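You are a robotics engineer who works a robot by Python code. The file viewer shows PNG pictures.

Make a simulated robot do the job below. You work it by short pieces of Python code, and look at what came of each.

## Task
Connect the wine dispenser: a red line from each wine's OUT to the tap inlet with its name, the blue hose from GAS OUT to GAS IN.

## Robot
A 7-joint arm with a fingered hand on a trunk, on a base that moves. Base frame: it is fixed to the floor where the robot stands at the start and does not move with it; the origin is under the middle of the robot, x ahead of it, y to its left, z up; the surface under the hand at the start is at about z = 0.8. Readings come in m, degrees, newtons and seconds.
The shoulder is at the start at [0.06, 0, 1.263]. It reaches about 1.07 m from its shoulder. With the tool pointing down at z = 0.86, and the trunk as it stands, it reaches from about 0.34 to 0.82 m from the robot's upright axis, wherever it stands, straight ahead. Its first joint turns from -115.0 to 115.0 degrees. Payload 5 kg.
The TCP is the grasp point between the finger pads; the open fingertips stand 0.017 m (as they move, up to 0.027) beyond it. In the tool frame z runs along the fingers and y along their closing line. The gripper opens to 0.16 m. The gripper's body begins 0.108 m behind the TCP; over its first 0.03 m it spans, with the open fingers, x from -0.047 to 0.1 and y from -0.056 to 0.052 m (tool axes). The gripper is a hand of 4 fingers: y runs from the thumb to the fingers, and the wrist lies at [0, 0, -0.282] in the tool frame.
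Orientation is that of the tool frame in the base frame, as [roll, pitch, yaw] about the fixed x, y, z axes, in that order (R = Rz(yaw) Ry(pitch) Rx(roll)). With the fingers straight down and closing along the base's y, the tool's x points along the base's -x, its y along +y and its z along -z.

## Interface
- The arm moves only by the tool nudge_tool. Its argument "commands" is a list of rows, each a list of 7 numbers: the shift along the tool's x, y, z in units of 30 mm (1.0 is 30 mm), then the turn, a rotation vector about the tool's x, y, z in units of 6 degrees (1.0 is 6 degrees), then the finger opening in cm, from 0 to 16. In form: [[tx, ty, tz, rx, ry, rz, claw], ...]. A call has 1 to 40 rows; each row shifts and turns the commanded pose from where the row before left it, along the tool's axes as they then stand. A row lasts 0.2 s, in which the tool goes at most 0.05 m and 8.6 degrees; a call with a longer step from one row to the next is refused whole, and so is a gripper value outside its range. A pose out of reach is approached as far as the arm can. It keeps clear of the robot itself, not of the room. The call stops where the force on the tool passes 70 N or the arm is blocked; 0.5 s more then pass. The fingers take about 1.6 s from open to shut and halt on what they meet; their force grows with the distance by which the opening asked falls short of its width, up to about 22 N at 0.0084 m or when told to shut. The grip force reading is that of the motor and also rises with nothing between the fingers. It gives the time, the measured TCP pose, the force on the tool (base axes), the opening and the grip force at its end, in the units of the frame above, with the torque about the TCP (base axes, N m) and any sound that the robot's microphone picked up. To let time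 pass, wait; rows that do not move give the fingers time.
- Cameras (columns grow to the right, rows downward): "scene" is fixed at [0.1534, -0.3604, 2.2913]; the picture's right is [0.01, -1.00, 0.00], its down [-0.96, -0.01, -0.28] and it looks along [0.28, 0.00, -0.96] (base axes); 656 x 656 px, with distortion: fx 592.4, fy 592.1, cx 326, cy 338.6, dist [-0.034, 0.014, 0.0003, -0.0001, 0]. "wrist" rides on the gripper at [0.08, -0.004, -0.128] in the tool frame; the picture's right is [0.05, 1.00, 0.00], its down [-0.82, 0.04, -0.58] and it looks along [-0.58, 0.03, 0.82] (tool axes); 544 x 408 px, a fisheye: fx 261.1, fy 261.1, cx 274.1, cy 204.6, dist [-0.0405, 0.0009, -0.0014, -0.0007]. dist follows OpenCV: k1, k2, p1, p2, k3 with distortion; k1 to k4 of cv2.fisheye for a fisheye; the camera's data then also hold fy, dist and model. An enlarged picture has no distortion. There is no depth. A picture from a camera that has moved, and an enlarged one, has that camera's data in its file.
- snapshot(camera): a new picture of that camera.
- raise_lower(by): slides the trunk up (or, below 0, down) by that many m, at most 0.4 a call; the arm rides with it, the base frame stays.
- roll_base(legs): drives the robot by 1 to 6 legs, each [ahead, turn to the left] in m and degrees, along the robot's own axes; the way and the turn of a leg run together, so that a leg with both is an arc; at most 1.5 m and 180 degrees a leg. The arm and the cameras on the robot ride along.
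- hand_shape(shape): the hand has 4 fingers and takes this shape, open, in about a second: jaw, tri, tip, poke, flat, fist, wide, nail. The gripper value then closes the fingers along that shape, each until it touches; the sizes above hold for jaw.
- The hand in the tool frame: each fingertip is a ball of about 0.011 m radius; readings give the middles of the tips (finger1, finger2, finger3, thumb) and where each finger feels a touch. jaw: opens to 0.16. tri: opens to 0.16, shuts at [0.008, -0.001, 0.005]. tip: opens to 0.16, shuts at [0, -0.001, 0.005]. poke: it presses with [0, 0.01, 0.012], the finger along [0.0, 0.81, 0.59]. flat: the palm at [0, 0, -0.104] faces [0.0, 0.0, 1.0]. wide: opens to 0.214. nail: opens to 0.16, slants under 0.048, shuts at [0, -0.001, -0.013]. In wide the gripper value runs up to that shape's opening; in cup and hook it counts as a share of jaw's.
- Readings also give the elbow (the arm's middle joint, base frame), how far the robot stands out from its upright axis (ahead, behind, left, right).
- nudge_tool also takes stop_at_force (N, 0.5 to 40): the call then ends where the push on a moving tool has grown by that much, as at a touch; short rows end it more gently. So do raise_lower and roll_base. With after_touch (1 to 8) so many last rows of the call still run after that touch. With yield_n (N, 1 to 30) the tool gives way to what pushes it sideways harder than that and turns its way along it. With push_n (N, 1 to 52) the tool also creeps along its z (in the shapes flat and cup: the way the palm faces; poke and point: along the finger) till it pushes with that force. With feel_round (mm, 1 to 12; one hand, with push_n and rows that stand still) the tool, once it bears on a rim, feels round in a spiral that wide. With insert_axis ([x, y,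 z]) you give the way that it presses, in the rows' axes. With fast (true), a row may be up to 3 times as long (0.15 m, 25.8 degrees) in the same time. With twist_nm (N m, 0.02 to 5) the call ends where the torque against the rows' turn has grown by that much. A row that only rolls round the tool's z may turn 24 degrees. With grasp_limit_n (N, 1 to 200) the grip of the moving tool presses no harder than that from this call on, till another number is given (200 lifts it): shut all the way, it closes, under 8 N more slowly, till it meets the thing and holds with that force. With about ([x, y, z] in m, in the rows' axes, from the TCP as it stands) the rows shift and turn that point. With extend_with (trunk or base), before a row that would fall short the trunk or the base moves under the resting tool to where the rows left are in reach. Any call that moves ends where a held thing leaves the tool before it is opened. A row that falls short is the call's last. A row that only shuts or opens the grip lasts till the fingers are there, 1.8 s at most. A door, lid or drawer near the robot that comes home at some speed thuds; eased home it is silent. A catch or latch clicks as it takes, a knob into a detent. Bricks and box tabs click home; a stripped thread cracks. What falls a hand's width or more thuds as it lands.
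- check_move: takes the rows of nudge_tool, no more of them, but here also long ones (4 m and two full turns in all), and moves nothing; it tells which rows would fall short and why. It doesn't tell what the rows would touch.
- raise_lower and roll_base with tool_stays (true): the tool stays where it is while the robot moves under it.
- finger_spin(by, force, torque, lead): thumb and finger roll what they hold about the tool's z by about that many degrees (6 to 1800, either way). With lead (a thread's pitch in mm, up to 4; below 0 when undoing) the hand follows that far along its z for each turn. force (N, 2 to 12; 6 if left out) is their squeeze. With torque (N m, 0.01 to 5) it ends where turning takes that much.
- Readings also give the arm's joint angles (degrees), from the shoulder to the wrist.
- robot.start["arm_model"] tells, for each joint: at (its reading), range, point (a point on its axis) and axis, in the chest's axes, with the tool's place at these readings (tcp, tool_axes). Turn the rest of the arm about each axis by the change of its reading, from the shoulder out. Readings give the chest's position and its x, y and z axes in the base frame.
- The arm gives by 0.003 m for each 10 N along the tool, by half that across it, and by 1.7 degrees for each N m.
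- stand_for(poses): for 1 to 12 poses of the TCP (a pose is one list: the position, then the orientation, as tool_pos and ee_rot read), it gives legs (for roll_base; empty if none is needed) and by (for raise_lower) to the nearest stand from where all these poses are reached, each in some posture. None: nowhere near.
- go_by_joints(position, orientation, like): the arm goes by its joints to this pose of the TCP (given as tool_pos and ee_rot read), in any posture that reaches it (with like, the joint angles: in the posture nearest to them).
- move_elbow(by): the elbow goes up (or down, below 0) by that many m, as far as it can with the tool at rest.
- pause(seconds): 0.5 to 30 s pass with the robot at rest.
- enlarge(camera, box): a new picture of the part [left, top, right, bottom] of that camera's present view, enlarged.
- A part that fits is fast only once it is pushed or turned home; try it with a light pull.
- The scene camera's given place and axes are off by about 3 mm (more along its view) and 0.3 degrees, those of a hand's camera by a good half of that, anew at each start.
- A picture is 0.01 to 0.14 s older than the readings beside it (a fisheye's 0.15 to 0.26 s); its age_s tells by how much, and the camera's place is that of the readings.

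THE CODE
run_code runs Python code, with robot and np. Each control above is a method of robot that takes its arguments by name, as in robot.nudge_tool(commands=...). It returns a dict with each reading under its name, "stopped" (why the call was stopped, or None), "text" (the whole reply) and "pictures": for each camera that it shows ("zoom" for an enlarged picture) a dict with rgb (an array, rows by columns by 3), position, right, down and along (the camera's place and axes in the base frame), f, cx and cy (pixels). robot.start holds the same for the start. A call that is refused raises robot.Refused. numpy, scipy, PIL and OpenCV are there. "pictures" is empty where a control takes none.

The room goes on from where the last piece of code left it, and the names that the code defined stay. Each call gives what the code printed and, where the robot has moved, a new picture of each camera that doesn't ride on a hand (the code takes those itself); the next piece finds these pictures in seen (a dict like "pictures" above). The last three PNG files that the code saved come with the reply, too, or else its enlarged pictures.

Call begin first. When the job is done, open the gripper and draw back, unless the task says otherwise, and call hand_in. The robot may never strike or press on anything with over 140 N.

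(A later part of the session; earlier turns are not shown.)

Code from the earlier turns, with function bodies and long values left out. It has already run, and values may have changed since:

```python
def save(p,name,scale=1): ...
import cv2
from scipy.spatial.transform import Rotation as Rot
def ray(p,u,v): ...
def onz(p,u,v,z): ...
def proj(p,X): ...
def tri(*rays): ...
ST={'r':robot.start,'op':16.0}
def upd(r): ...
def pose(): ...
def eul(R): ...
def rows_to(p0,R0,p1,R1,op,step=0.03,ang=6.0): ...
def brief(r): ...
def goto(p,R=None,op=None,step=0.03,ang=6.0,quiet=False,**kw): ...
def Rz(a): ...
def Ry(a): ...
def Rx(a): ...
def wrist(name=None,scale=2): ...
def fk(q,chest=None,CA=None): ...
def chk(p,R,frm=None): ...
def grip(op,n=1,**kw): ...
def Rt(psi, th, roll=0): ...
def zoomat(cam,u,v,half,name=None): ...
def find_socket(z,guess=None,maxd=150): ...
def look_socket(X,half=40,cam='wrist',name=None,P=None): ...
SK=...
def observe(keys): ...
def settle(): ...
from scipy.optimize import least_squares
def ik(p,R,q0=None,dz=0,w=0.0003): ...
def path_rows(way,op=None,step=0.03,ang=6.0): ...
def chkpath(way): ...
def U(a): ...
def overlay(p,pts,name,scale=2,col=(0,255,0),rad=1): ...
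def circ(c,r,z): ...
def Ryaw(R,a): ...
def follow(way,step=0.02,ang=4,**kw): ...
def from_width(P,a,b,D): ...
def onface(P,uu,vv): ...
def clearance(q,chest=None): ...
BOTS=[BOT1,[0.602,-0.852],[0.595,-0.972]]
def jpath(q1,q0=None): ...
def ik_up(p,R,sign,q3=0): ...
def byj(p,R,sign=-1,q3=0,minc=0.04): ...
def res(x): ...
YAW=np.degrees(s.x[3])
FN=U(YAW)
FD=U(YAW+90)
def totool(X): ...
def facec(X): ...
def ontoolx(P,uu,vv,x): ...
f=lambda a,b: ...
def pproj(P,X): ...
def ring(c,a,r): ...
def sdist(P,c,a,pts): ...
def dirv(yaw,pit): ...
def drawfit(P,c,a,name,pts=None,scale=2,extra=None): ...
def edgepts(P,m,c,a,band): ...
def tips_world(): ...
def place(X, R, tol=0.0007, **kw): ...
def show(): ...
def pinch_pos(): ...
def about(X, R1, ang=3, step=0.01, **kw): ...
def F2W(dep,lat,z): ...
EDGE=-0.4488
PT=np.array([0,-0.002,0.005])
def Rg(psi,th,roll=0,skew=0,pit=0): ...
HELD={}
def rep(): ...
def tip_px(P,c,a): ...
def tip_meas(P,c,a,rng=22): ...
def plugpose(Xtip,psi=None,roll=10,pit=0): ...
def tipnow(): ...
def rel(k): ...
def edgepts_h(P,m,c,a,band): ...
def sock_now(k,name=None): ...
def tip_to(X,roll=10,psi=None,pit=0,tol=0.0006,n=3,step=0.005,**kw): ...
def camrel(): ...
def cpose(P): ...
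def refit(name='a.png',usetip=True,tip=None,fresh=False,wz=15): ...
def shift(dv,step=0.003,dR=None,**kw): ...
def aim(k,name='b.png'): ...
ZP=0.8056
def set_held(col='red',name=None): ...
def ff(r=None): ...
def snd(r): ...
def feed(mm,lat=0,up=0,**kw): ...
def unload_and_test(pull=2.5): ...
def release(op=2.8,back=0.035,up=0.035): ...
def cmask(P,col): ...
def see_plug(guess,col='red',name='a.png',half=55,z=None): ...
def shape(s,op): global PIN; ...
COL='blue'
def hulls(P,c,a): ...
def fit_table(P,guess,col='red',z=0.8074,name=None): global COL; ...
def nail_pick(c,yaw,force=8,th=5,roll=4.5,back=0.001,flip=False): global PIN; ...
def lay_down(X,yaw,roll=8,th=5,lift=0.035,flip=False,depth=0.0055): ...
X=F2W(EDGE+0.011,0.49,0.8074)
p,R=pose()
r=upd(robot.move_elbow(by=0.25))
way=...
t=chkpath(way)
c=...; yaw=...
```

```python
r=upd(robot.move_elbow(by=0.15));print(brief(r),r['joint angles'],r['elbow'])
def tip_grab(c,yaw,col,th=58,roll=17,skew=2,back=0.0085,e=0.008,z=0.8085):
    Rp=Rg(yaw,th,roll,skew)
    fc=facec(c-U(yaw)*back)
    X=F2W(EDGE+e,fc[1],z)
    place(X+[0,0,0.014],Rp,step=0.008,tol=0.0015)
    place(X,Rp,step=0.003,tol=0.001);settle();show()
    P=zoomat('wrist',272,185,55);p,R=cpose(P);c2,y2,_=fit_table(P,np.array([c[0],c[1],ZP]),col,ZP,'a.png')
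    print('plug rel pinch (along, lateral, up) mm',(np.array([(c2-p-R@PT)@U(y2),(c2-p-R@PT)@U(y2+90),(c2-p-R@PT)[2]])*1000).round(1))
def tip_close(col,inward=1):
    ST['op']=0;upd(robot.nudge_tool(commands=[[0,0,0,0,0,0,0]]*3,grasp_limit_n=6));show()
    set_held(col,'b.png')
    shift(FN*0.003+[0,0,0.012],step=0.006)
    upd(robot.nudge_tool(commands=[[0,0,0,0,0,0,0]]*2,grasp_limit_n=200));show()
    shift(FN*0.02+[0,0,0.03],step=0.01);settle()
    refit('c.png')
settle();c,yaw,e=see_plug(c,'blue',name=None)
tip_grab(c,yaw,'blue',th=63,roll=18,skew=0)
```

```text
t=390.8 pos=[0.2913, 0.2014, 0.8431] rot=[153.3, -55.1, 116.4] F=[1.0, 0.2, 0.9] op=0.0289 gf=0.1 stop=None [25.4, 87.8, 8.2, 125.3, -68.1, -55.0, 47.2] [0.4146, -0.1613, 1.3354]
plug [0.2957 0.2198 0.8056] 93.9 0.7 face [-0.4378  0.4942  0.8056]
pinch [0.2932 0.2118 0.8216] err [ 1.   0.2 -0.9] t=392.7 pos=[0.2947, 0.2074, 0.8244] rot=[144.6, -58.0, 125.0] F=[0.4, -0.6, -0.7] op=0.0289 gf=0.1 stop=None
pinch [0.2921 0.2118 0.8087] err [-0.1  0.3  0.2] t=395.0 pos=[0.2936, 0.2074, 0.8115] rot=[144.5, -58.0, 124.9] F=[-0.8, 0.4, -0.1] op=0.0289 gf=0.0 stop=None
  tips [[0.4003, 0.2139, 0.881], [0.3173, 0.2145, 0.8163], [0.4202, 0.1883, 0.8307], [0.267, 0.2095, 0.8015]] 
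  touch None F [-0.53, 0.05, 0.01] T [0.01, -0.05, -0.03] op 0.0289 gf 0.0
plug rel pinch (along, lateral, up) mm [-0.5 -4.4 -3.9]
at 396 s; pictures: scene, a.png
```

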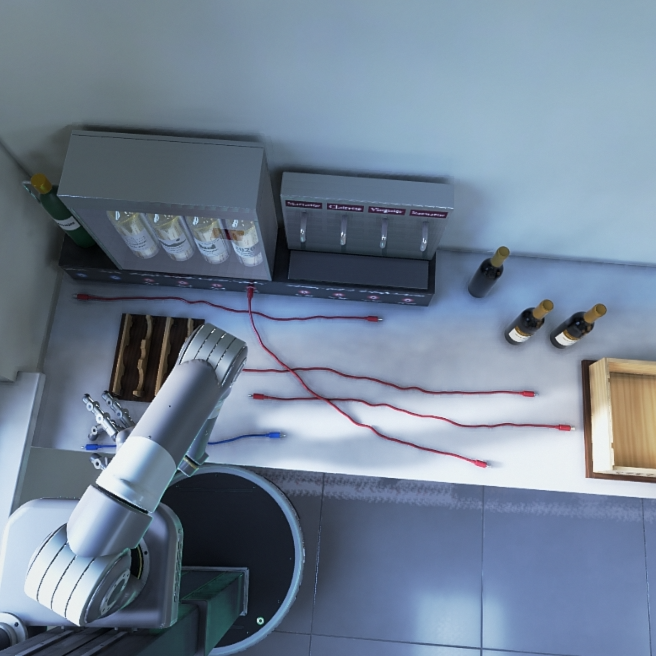

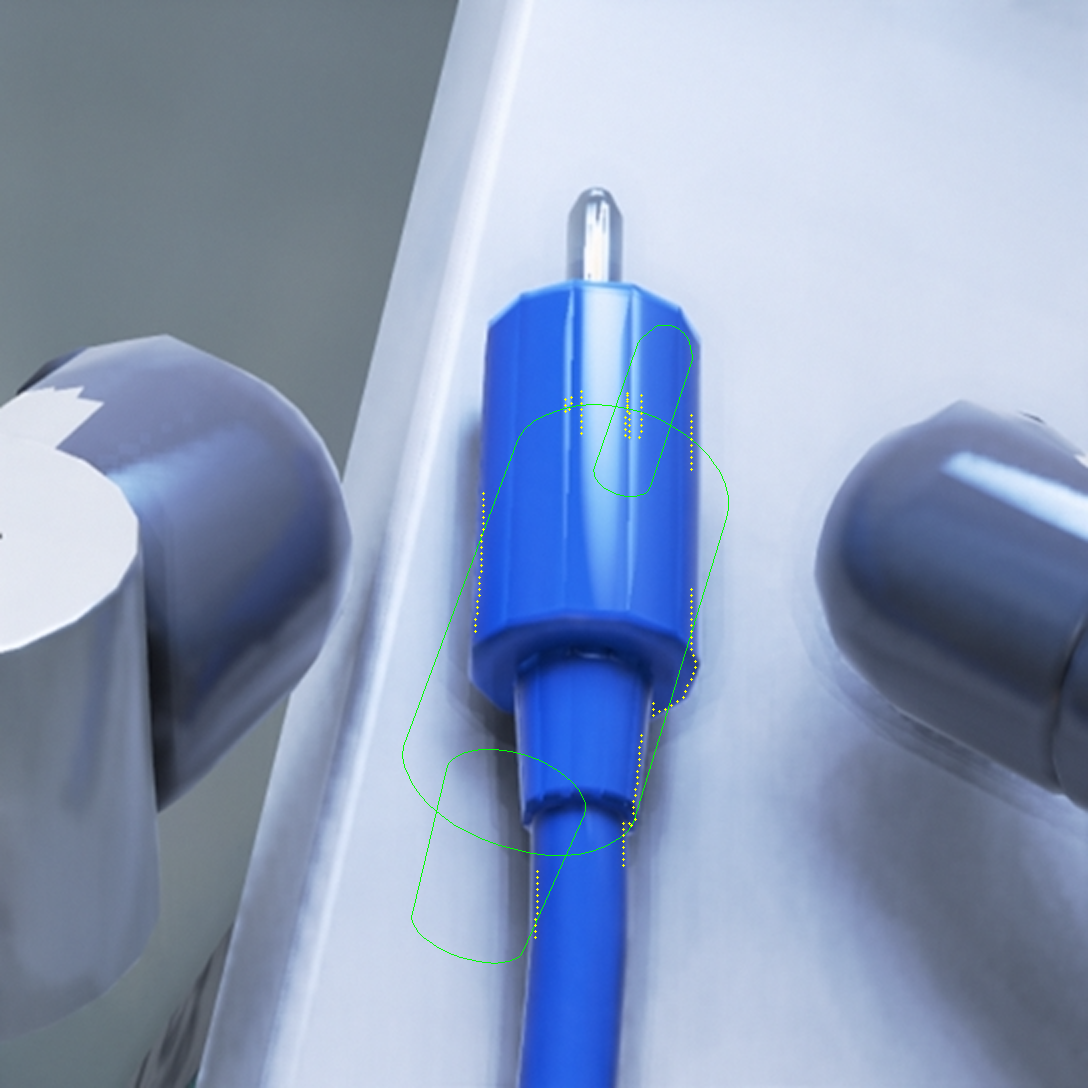

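```python
def cmask(P,col):
    im=cv2.GaussianBlur(P['rgb'],(0,0),0.8).astype(float)
    if col=='red':
        s=(im[...,0]-im[...,1])/(im[...,0]+im[...,1]+20); m=s>0.09
        return cv2.morphologyEx(m.astype(np.uint8),cv2.MORPH_CLOSE,np.ones((1,21),np.uint8))>0
    s=(im[...,2]-im[...,0])/(im[...,2]+im[...,0]+20); m=s>0.40
    return cv2.morphologyEx(m.astype(np.uint8),cv2.MORPH_CLOSE,np.ones((1,55),np.uint8))>0
def relpinch(c,col):
    P=zoomat('wrist',272,185,55);p,R=cpose(P);c2,y2,_=fit_table(P,np.array([c[0],c[1],ZP]),col,ZP,'a.png')
    v=c2-p-R@PT;o=np.array([v@U(y2),v@U(y2+90),v[2]])*1000
    print('plug rel pinch (along, lateral, up) mm',o.round(1),'yaw',round(y2,1));return o
relpinch(c,'blue')
```

```text
plug rel pinch (along, lateral, up) mm [ 8.1 -5.  -3.9] yaw 93.8
at 396 s; pictures: a.png
```

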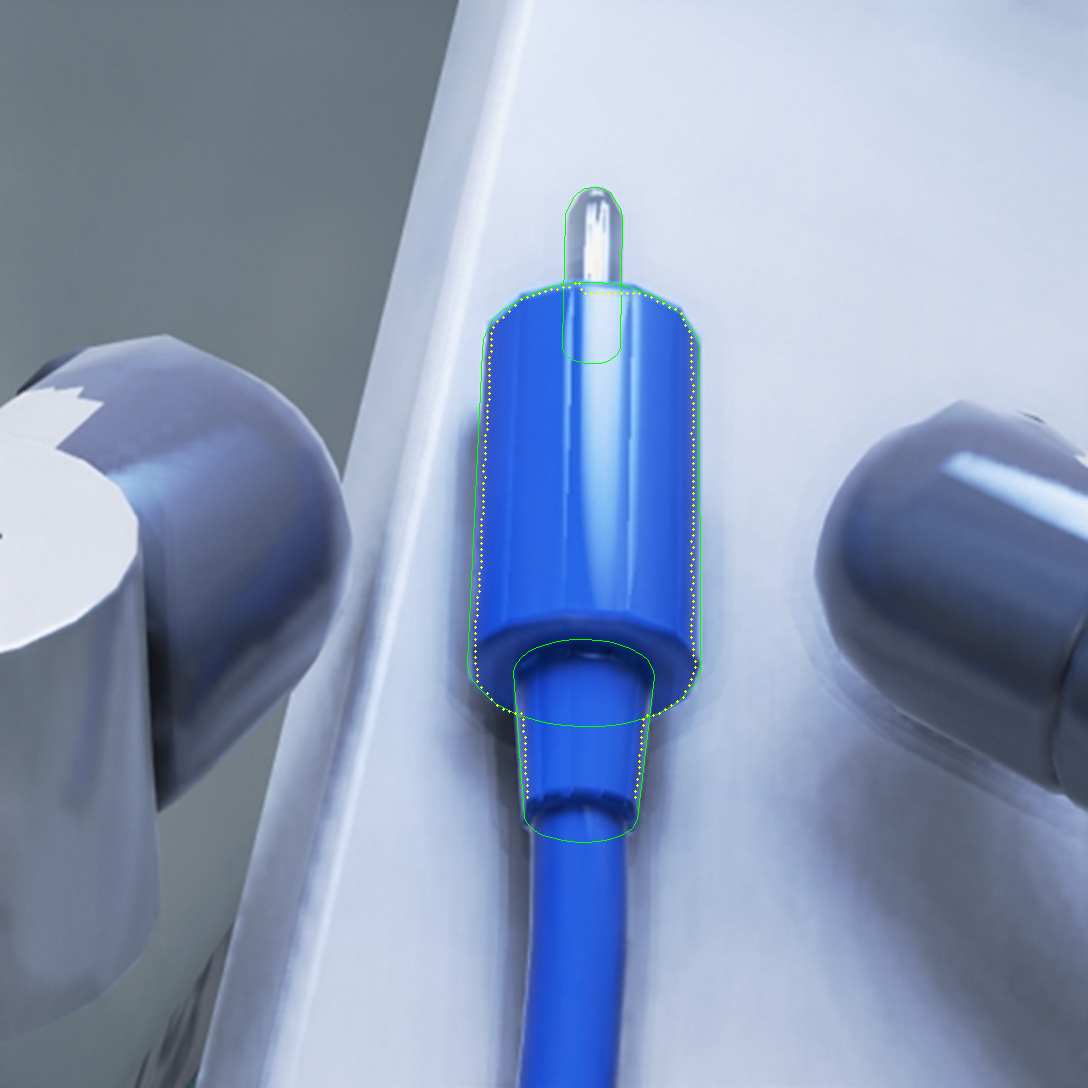

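```python
tip_close('blue')
```

```text
tips [[0.3833, 0.2273, 0.8685], [0.3044, 0.2139, 0.8121], [0.4024, 0.2008, 0.8174], [0.2711, 0.2099, 0.8028]] 
  touch [None, [0.0004, 0.0023, 0.0048], None, [-0.0007, -0.0134, 0.0044]] F [-0.54, 0.31, -0.2] T [-0.04, 0.02, -0.01] op 0.0109 gf 4.3
held c [ 0.3077 -4.1856 12.8038] theta 61.8 skew 4.0 pinch depth mm 19.6 spare behind front mm 8.0
  tips [[0.3827, 0.2301, 0.878], [0.3071, 0.2136, 0.824], [0.3989, 0.2043, 0.8268], [0.277, 0.2102, 0.8148]] 
  touch [None, [0.0007, 0.0029, 0.0051], None, [-0.001, -0.0113, 0.0057]] F [-0.38, 0.02, 0.1] T [0.0, -0.03, 0.03] op 0.0104 gf 9.8
refit change [0.8 0.4 1.4 1.7 0.9]
held c [-0.4309 -3.7783 14.1866] theta 60.2 skew 3.1 pinch depth mm 21.0 spare behind front mm 2.9
at 402 s; pictures: scene, b.png, c.png
```

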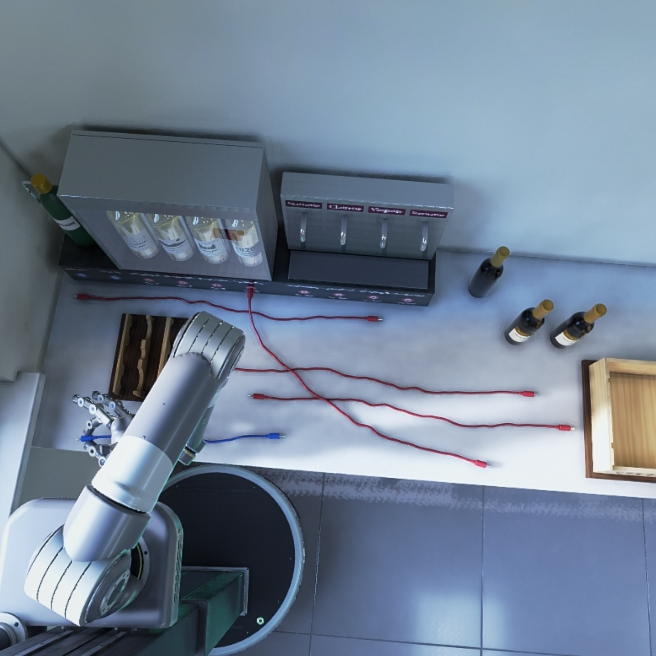

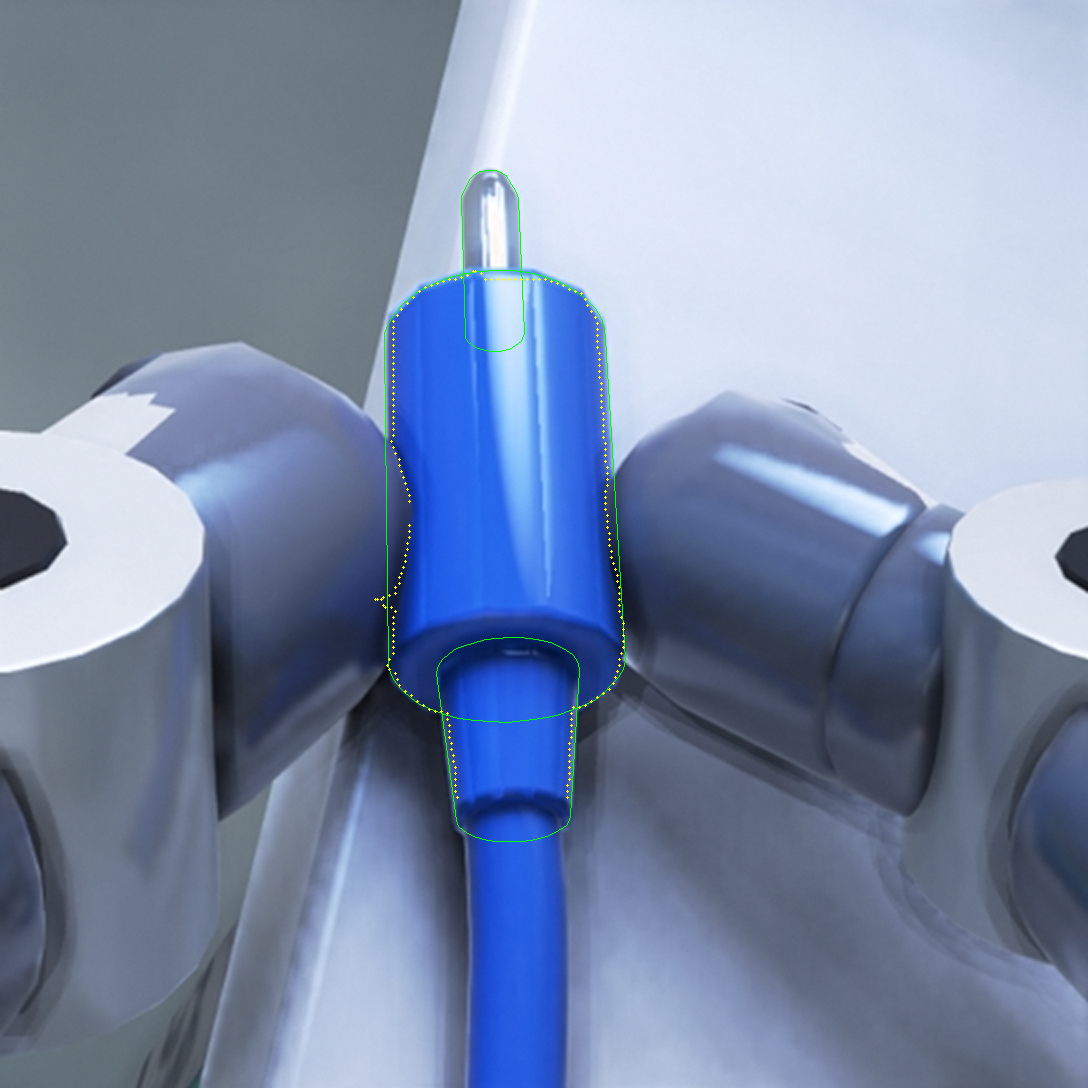

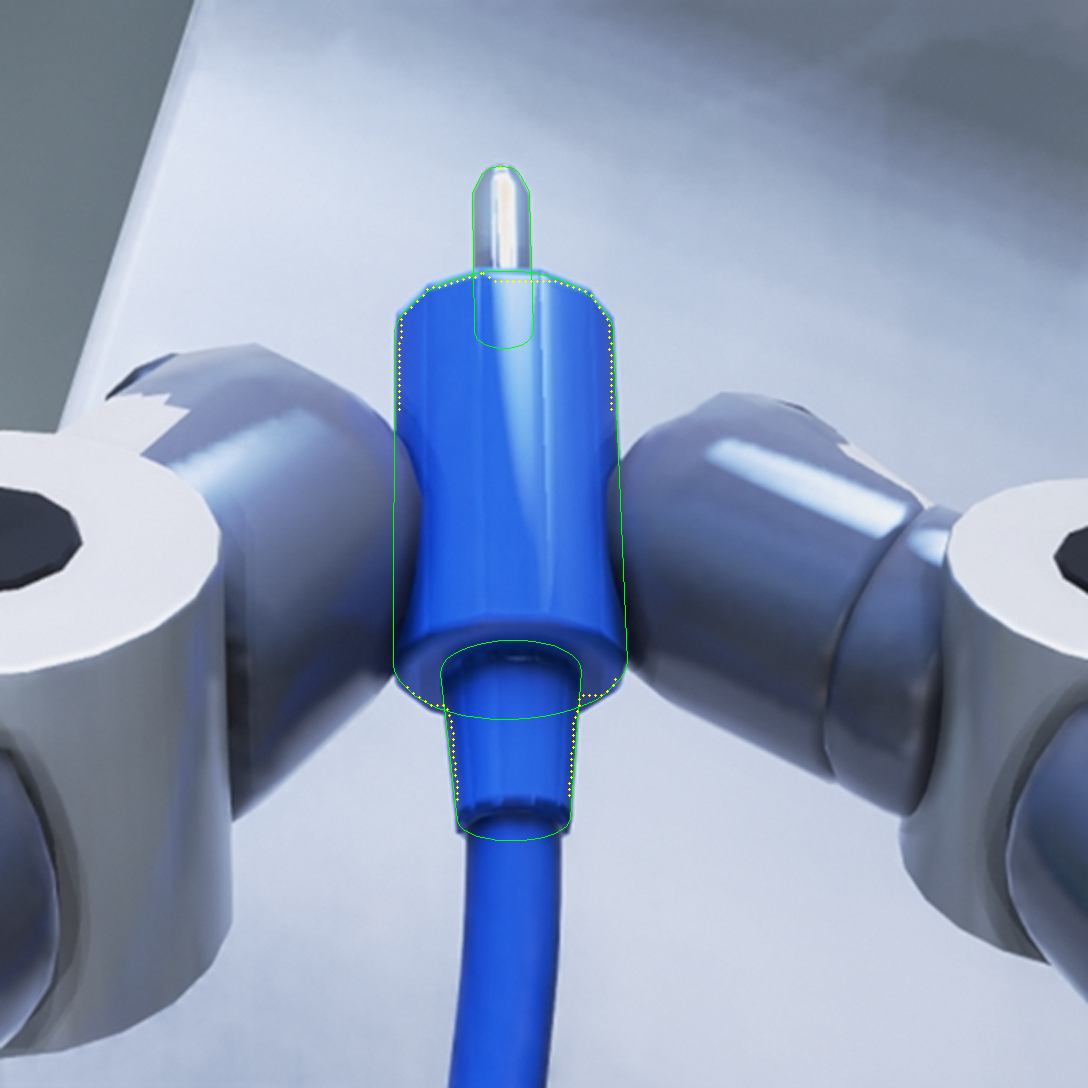

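```python
def refit(name='a.png',usetip=True,tip=None,fresh=False,wz=200):
    global COL
    COL=HELD['col']
    if fresh: HELD['c']=HELD['c0'].copy();HELD['a']=HELD['a0'].copy()
    P=zoomat('wrist',272,185,55);p,R=cpose(P);m=cmask(P,HELD['col']);c0=p+R@HELD['c'];a0=R@HELD['a']
    ey=R[:,1]-a0*(R[:,1]@a0);ey/=np.linalg.norm(ey);ez=np.cross(a0,ey);piv=c0-a0*((HELD['c']-PT)@HELD['a']-0.001)
    def un(x):
        Q=Rot.from_rotvec(np.radians(x[3])*ey+np.radians(x[4])*ez).as_matrix()
        return piv+Q@(c0-piv)+(a0*x[0]+ey*x[1]+ez*x[2])/1000,Q@a0
    x=np.zeros(6);x[5]=1;s=P['f']/((c0-P['position'])@P['along'])
    for band in (0.0025*s,0.0014*s,0.001*s):
        pts=edgepts_h(P,m,*un(x),band)
        tp=(np.array(tip) if tip is not None else tip_meas(P,*un(x))[1]) if usetip else None
        def f(e):
            y=x+e-1;c,a=un(y);o=[sdist(P,c,a,pts)-y[5],[y[2]*wz,y[3]*0.15]]
            if tp is not None:
                q,d=tip_px(P,c,a);o.append(np.full(12,(tp-q)@d-HELD['tipoff']))
            return np.concatenate(o)
        x=x+least_squares(f,np.ones(6),loss='soft_l1',f_scale=1.5,diff_step=0.05).x-1
    c,a=un(x);HELD['c']=R.T@(c-p);HELD['a']=R.T@a;print('refit change',x.round(1));rep()
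    if name: drawfit(P,c,a,name,np.r_[pts,[tp]] if tp is not None else pts)
    return P
refit(None,fresh=True);show()
way=[plugpose(F2W(-0.36,0.55,0.872),70,14),plugpose(F2W(-0.22,0.555,0.872),30,12),plugpose(F2W(-0.06,0.565,0.855),YAW,4)]
t=chkpath(way);print(t)
if 'every row' in t:
    follow(way,step=0.02,ang=4);settle();show();print(ST['r']['elbow'])
    refit('a.png');W=wrist('b.png');zoomat('scene',60,330,60,'c.png')
```

```text
refit change [-0.1  0.3  0.   1.3  0.9  2.4]
held c [ 0.3955 -3.7604 12.6698] theta 60.5 skew 3.1 pinch depth mm 20.1 spare behind front mm 2.1
  tips [[0.397, 0.2291, 0.9071], [0.3261, 0.2123, 0.8548], [0.4153, 0.2043, 0.8558], [0.296, 0.2089, 0.8456]] 
  touch [None, [-0.0005, 0.0015, 0.0046], None, [-0.0003, -0.0116, 0.0051]] F [-0.16, -0.24, -0.4] T [0.0, -0.01, 0.01] op 0.0104 gf 9.2
10 rows: every row is in reach
t=408.3 pos=[0.6356, 0.2661, 0.8635] rot=[166.9, -59.8, 3.4] F=[-4.7, 2.6, 11.8] op=0.0099 gf=21.6 stop=None [11.1, 113.6, 59.7, 95.5, 42.8, -113.8, 60.9]
  tips [[0.6419, 0.1736, 0.8996], [0.639, 0.2563, 0.8628], [0.6047, 0.16, 0.8513], [0.6412, 0.286, 0.8605]] 
  touch [None, [0.0015, 0.0036, 0.0045], [-0.0365, 0.1143, 0.0017], [0.0003, -0.0122, 0.0045]] F [-5.75, 3.83, 11.04] T [-1.19, 0.48, -0.67] op 0.0099 gf 22.0
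[0.4082, -0.0307, 1.1875]
refit change [ 0.3  0.5  0.   1.  -2.9  2.7]
held c [ 0.6548 -3.5427 12.921 ] theta 59.6 skew 6.0 pinch depth mm 20.6 spare behind front mm 5.9
at 411 s; pictures: scene, a.png, b.png, c.png
```

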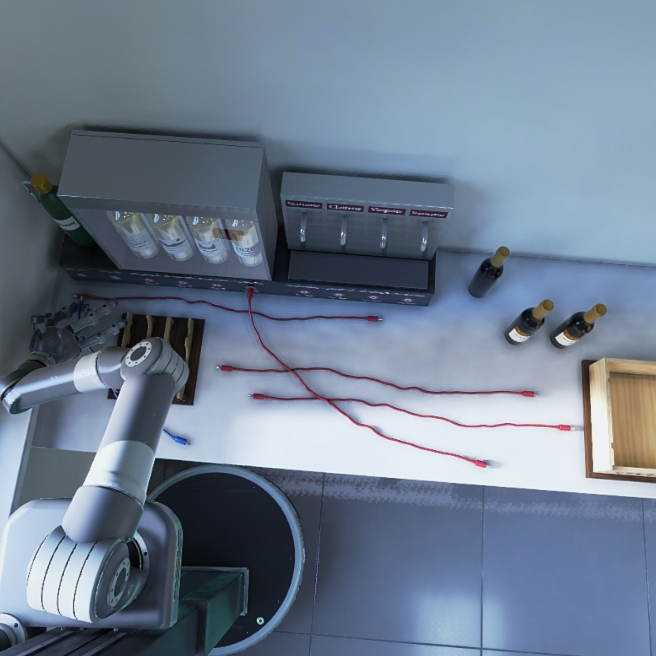

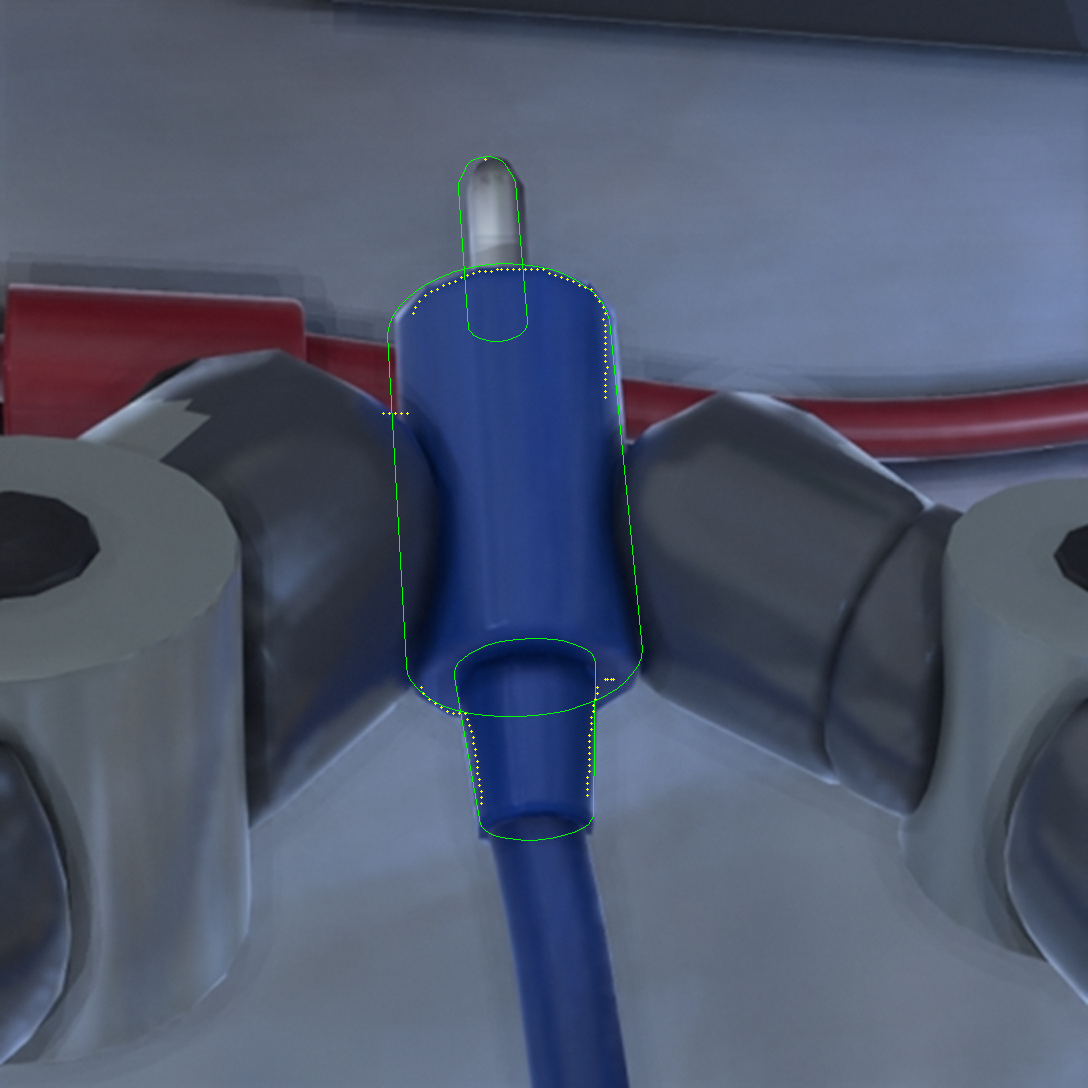

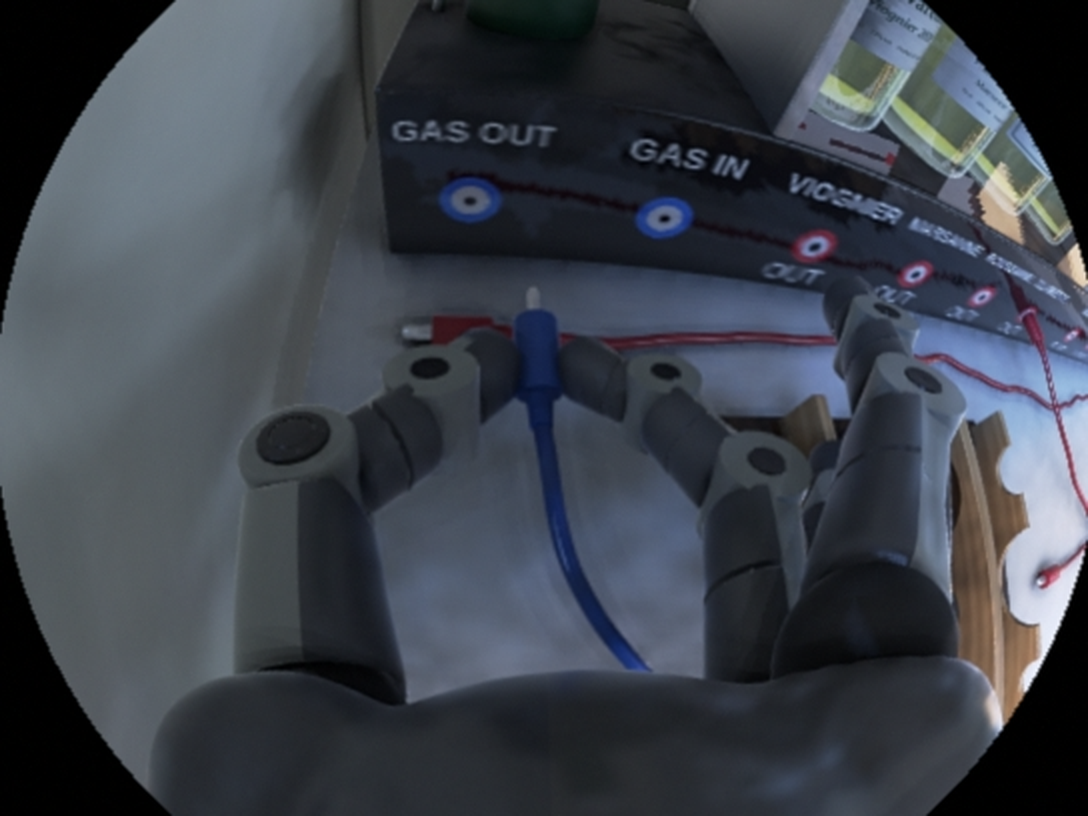

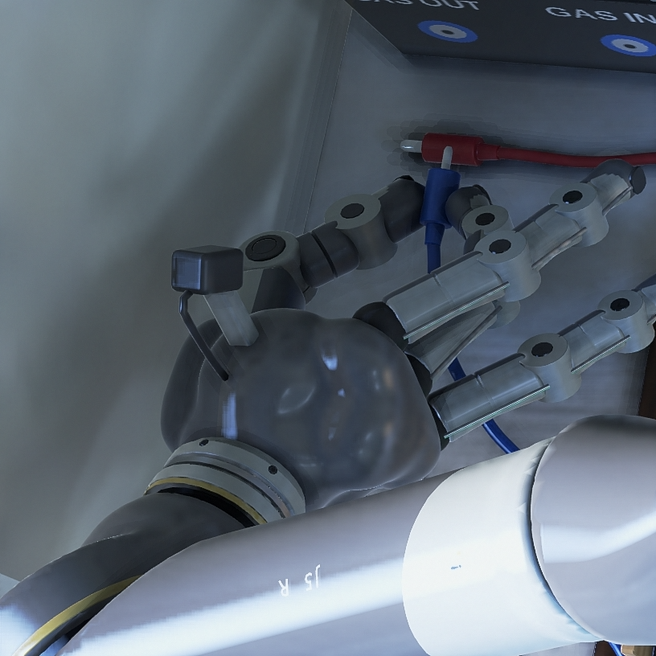

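```python
shift([-0.003,0.002,0.03],step=0.008);settle();show()
r=upd(robot.move_elbow(by=0.2));print(brief(r),r['joint angles'],r['elbow'])
W=wrist('a.png');z=zoomat('wrist',430,270,100,'b.png');zoomat('scene',150,355,60,'c.png');
```

```text
tips [[0.6436, 0.1732, 0.9208], [0.6393, 0.2571, 0.8872], [0.6146, 0.1734, 0.8678], [0.6408, 0.287, 0.886]] 
  touch [None, [0.0002, 0.0028, 0.0057], None, [-0.0004, -0.0127, 0.0037]] F [0.01, 0.35, -0.16] T [-0.01, 0.02, -0.01] op 0.0099 gf 22.4
t=415.3 pos=[0.6362, 0.2662, 0.8904] rot=[171.6, -60.7, 0.6] F=[-0.3, 0.5, 0.2] op=0.0099 gf=22.3 stop=None [-22.9, 79.8, 20.4, 99.7, 67.8, -86.6, 92.8] [0.4118, 0.1621, 1.3962]
at 416 s; pictures: scene, a.png, b.png, c.png
```

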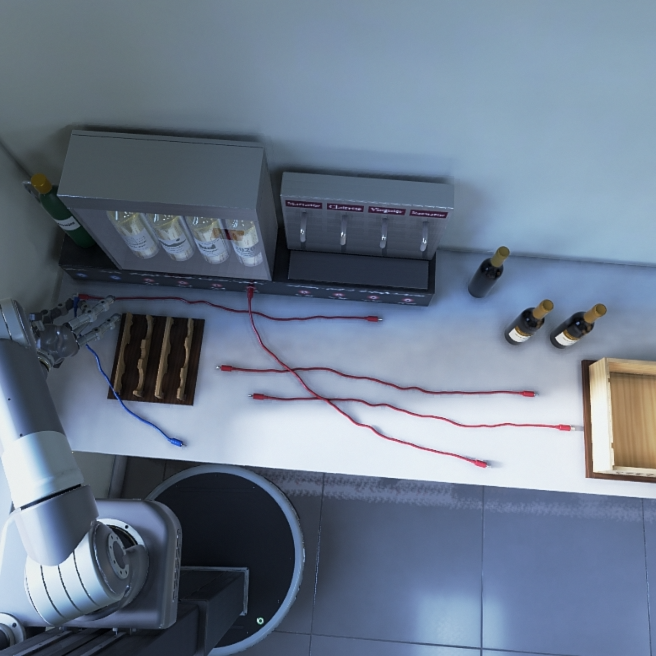

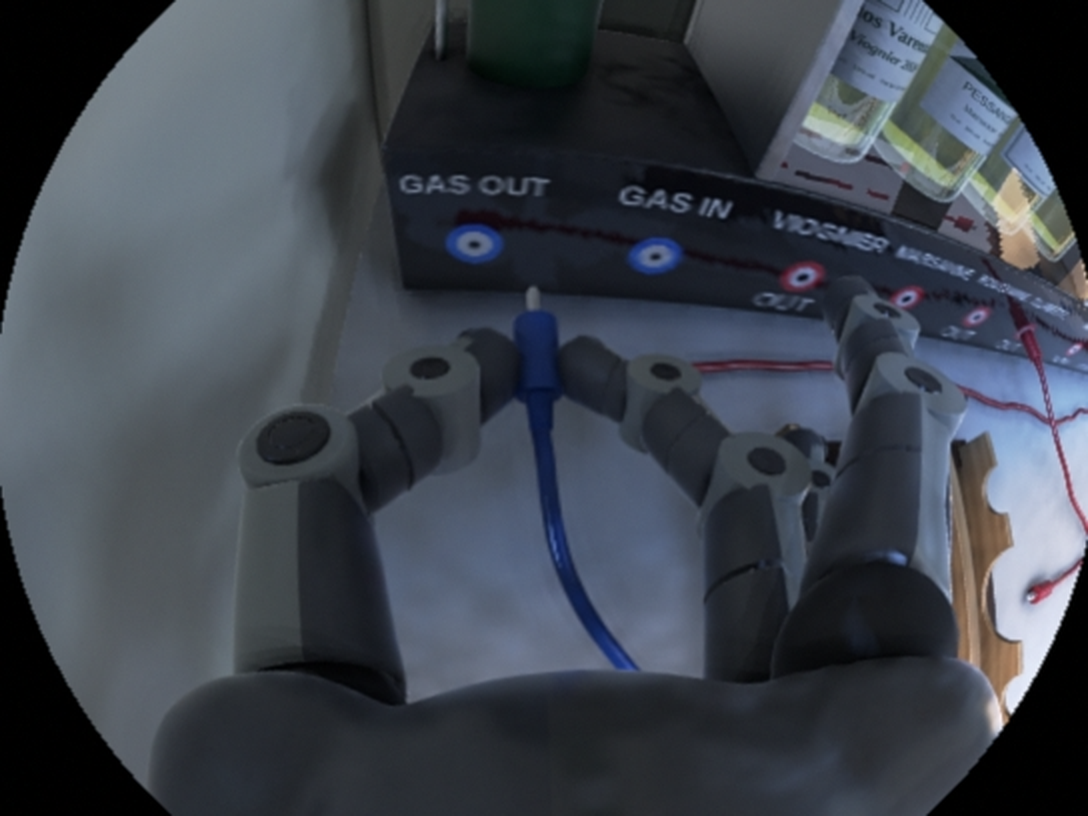

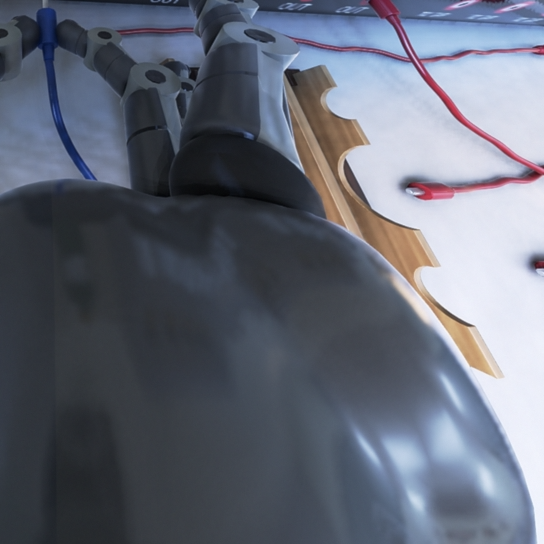

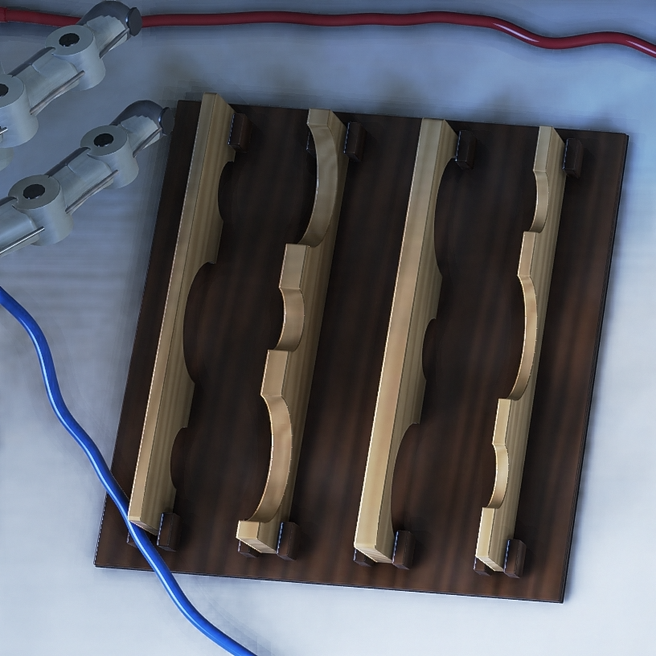

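```python
def hand_spheres(sq=True):
    S=[]
    for sx in (0.03,-0.03):
        S+=[([sx,0.095,0.004],0.011),([sx,0.085,-0.022],0.013),([sx,0.068,-0.052],0.014)] if sq else [([sx,0.124,-0.015],0.011),([sx,0.105,-0.035],0.013),([sx,0.08,-0.06],0.014)]
        S+=[([sx,0.053,-0.078],0.012),([sx,0.036,-0.11],0.018),([sx*0.7,0.03,-0.14],0.025),([sx*0.5,-0.03,-0.13],0.026)]
    w=0 if sq else 0.008
    S+=[([0,0.011+w,0.006],0.011),([0,0.029+w,-0.015],0.014),([0,0.05+w,-0.05],0.014),([0,-0.021-w,0.003],0.0135),([0,-0.033-w,-0.015],0.016),([0,-0.049-w*0.6,-0.051],0.016),([0,-0.04,-0.09],0.018),([0.085,-0.004,-0.128],0.018),([0,0,-0.19],0.04),([0,0,-0.235],0.045),([0,0,-0.282],0.055)]
    return np.array([s[0] for s in S]),np.array([s[1] for s in S])
def hand_clear(p,R,sq=True):
    C,rad=hand_spheres(sq);Wc=p+C@R.T;v=Wc-SK['mt'];Q=np.stack([v@FN,v@FD,Wc[:,2]],1)
    def box(lo,hi): return np.linalg.norm(np.maximum(np.maximum(np.array(lo)-Q,Q-np.array(hi)),0),axis=1)-rad
    o=dict(rack=box([-0.315,0.29,0.7],[-0.08,0.468,0.841]),counter=box([EDGE,-2,0.75],[1,1,0.8]),plinth=box([0,-0.32,0.7],[0.2,0.63,0.895]),cab=box([0,0.06,0.7],[0.2,0.475,1.35]),wall=0.657-Q[:,1]-rad,sill=box([-1.2,0.63,0.81],[-0.26,0.8,0.86]))
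    o['bottle']=np.min([np.linalg.norm(Wc-np.c_[np.full(len(Wc),b[0]),np.full(len(Wc),b[1]),np.clip(Wc[:,2],0.8,1.04)],axis=1)-rad-0.029 for b in BOTS],axis=0)
    return {k:(round(float(x.min())*1000),int(x.argmin())) for k,x in o.items()}
def way_clear(way,sq=True,lim=25):
    p0,R0=pose();o={}
    for p,R in way:
        p=np.array(p,float);rv=Rot.from_matrix(R0.T@R).as_rotvec()
        for t in np.linspace(0,1,15):
            for k,v in hand_clear(p0+(p-p0)*t,R0@Rot.from_rotvec(rv*t).as_matrix(),sq).items():
                if k not in o or v[0]<o[k][0]: o[k]=v
        p0,R0=p,R
    return {k:v for k,v in o.items() if v[0]<lim}
refit('a.png',usetip=False)
for psi in (0,3):
    for roll in (0,3,6):
        print(psi,roll,{k:v for k,v in hand_clear(*plugpose(SK['go']+FN*0.0125,YAW+psi,roll)).items() if v[0]<30},{k:v for k,v in hand_clear(*plugpose(SK['go']-FN*0.012,YAW+psi,roll)).items() if v[0]<30})
W=wrist();print('wall foot',[facec(onz(W,a/2,b/2,0.798)) for a,b in ((330,395),(345,320),(358,255))])
```

```text
refit change [-0.7  0.1 -0.   5.8  0.5  3.6]
held c [ 0.8196 -3.3439 11.9488] theta 53.7 skew 5.5 pinch depth mm 19.5 spare behind front mm 1.3
0 0 {'rack': (27, 8), 'counter': (7, 7), 'plinth': (2, 0), 'cab': (9, 0), 'wall': (-7, 24)} {'rack': (17, 7), 'counter': (7, 7), 'plinth': (26, 0), 'cab': (29, 0), 'wall': (-7, 24)}
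0 3 {'rack': (27, 8), 'counter': (12, 7), 'plinth': (2, 0), 'cab': (11, 0), 'wall': (-17, 24)} {'rack': (16, 7), 'counter': (12, 7), 'plinth': (26, 0), 'wall': (-17, 24)}
0 6 {'rack': (27, 8), 'counter': (17, 7), 'plinth': (2, 0), 'cab': (12, 0), 'wall': (-25, 24)} {'rack': (15, 7), 'counter': (17, 7), 'plinth': (26, 0), 'wall': (-25, 24)}
3 0 {'rack': (25, 8), 'counter': (7, 7), 'plinth': (-4, 0), 'cab': (6, 0), 'wall': (5, 19)} {'rack': (16, 7), 'counter': (7, 7), 'plinth': (21, 0), 'cab': (24, 0), 'wall': (5, 19)}
3 3 {'rack': (25, 8), 'counter': (12, 7), 'plinth': (-3, 0), 'cab': (7, 0), 'wall': (-3, 24)} {'rack': (15, 7), 'counter': (12, 7), 'plinth': (21, 0), 'cab': (25, 0), 'wall': (-3, 24)}
3 6 {'rack': (25, 8), 'counter': (17, 7), 'plinth': (-3, 0), 'cab': (9, 0), 'wall': (-12, 24)} {'rack': (14, 7), 'counter': (17, 7), 'plinth': (21, 0), 'cab': (26, 0), 'wall': (-12, 24)}
wall foot [array([-0.0622,  0.6601,  0.798 ]), array([-0.0175,  0.6598,  0.798 ]), array([0.0292, 0.6612, 0.798 ])]
at 416 s; pictures: a.png
```

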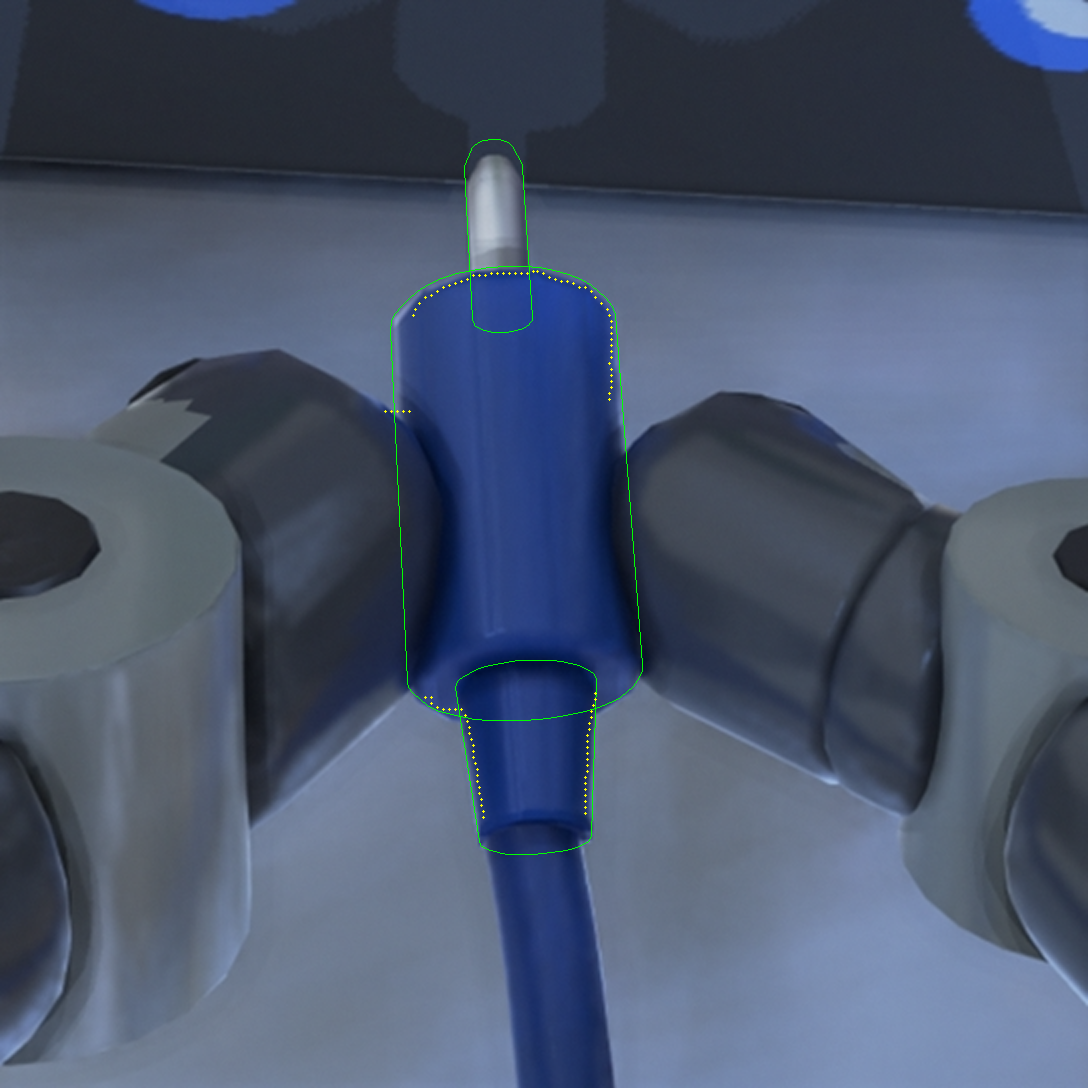

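```python
refit('a.png',tip=(494/2,153/2))
PSI=YAW+2.5;ROLL=0
print({k:v for k,v in hand_clear(*plugpose(SK['go']+FN*0.0125,PSI,ROLL)).items() if v[0]<30})
way=[plugpose(F2W(-0.02,0.578,0.882),PSI,ROLL),plugpose(F2W(-0.012,0.585,0.85),PSI,ROLL),plugpose(SK['go']-FN*0.007,PSI,ROLL)]
print(chkpath(way),way_clear(way))
r=follow(way,step=0.005,ang=2,stop_at_force=3);settle();show()
print(ST['r']['elbow'])
P=zoomat('wrist',272,185,55);p,R=cpose(P);drawfit(P,p+R@HELD['c'],R@HELD['a'],'a.png')
e=aim('go');W=wrist('c.png')
```

```text
refit change [ 0.2 -0.  -0.  -3.5  0.2  3. ]
held c [ 0.6689 -3.35   12.2851] theta 57.3 skew 5.3 pinch depth mm 19.9 spare behind front mm 3.0
{'rack': (25, 8), 'counter': (6, 7), 'plinth': (-1, 0), 'cab': (7, 0), 'wall': (4, 19)}
3 rows: every row is in reach {'rack': (7, 7), 'counter': (6, 7), 'plinth': (18, 0), 'cab': (22, 0), 'wall': (4, 19)}
t=420.3 pos=[0.6953, 0.2851, 0.8442] rot=[179.5, -57.1, -6.5] F=[-0.4, -1.3, -0.1] op=0.0099 gf=22.4 stop=None [-21.0, 85.8, 20.5, 85.5, 61.2, -72.7, 84.6]
  tips [[0.7041, 0.1884, 0.868], [0.6984, 0.2747, 0.8412], [0.672, 0.1928, 0.817], [0.7001, 0.3045, 0.8422]] 
  touch [None, [-0.0002, 0.0021, 0.0048], None, [0.0005, -0.0124, 0.0044]] F [-0.3, -0.13, -0.31] T [0.02, 0.01, 0.02] op 0.01 gf 21.7
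[0.4172, 0.1529, 1.3532]
tip - socket mm [-8.9 -0.1  0.6] angles [ 2.2 -0.2] socket-model [-0.  -0.  -0.7]
at 423 s; pictures: scene, a.png, b.png, c.png
```

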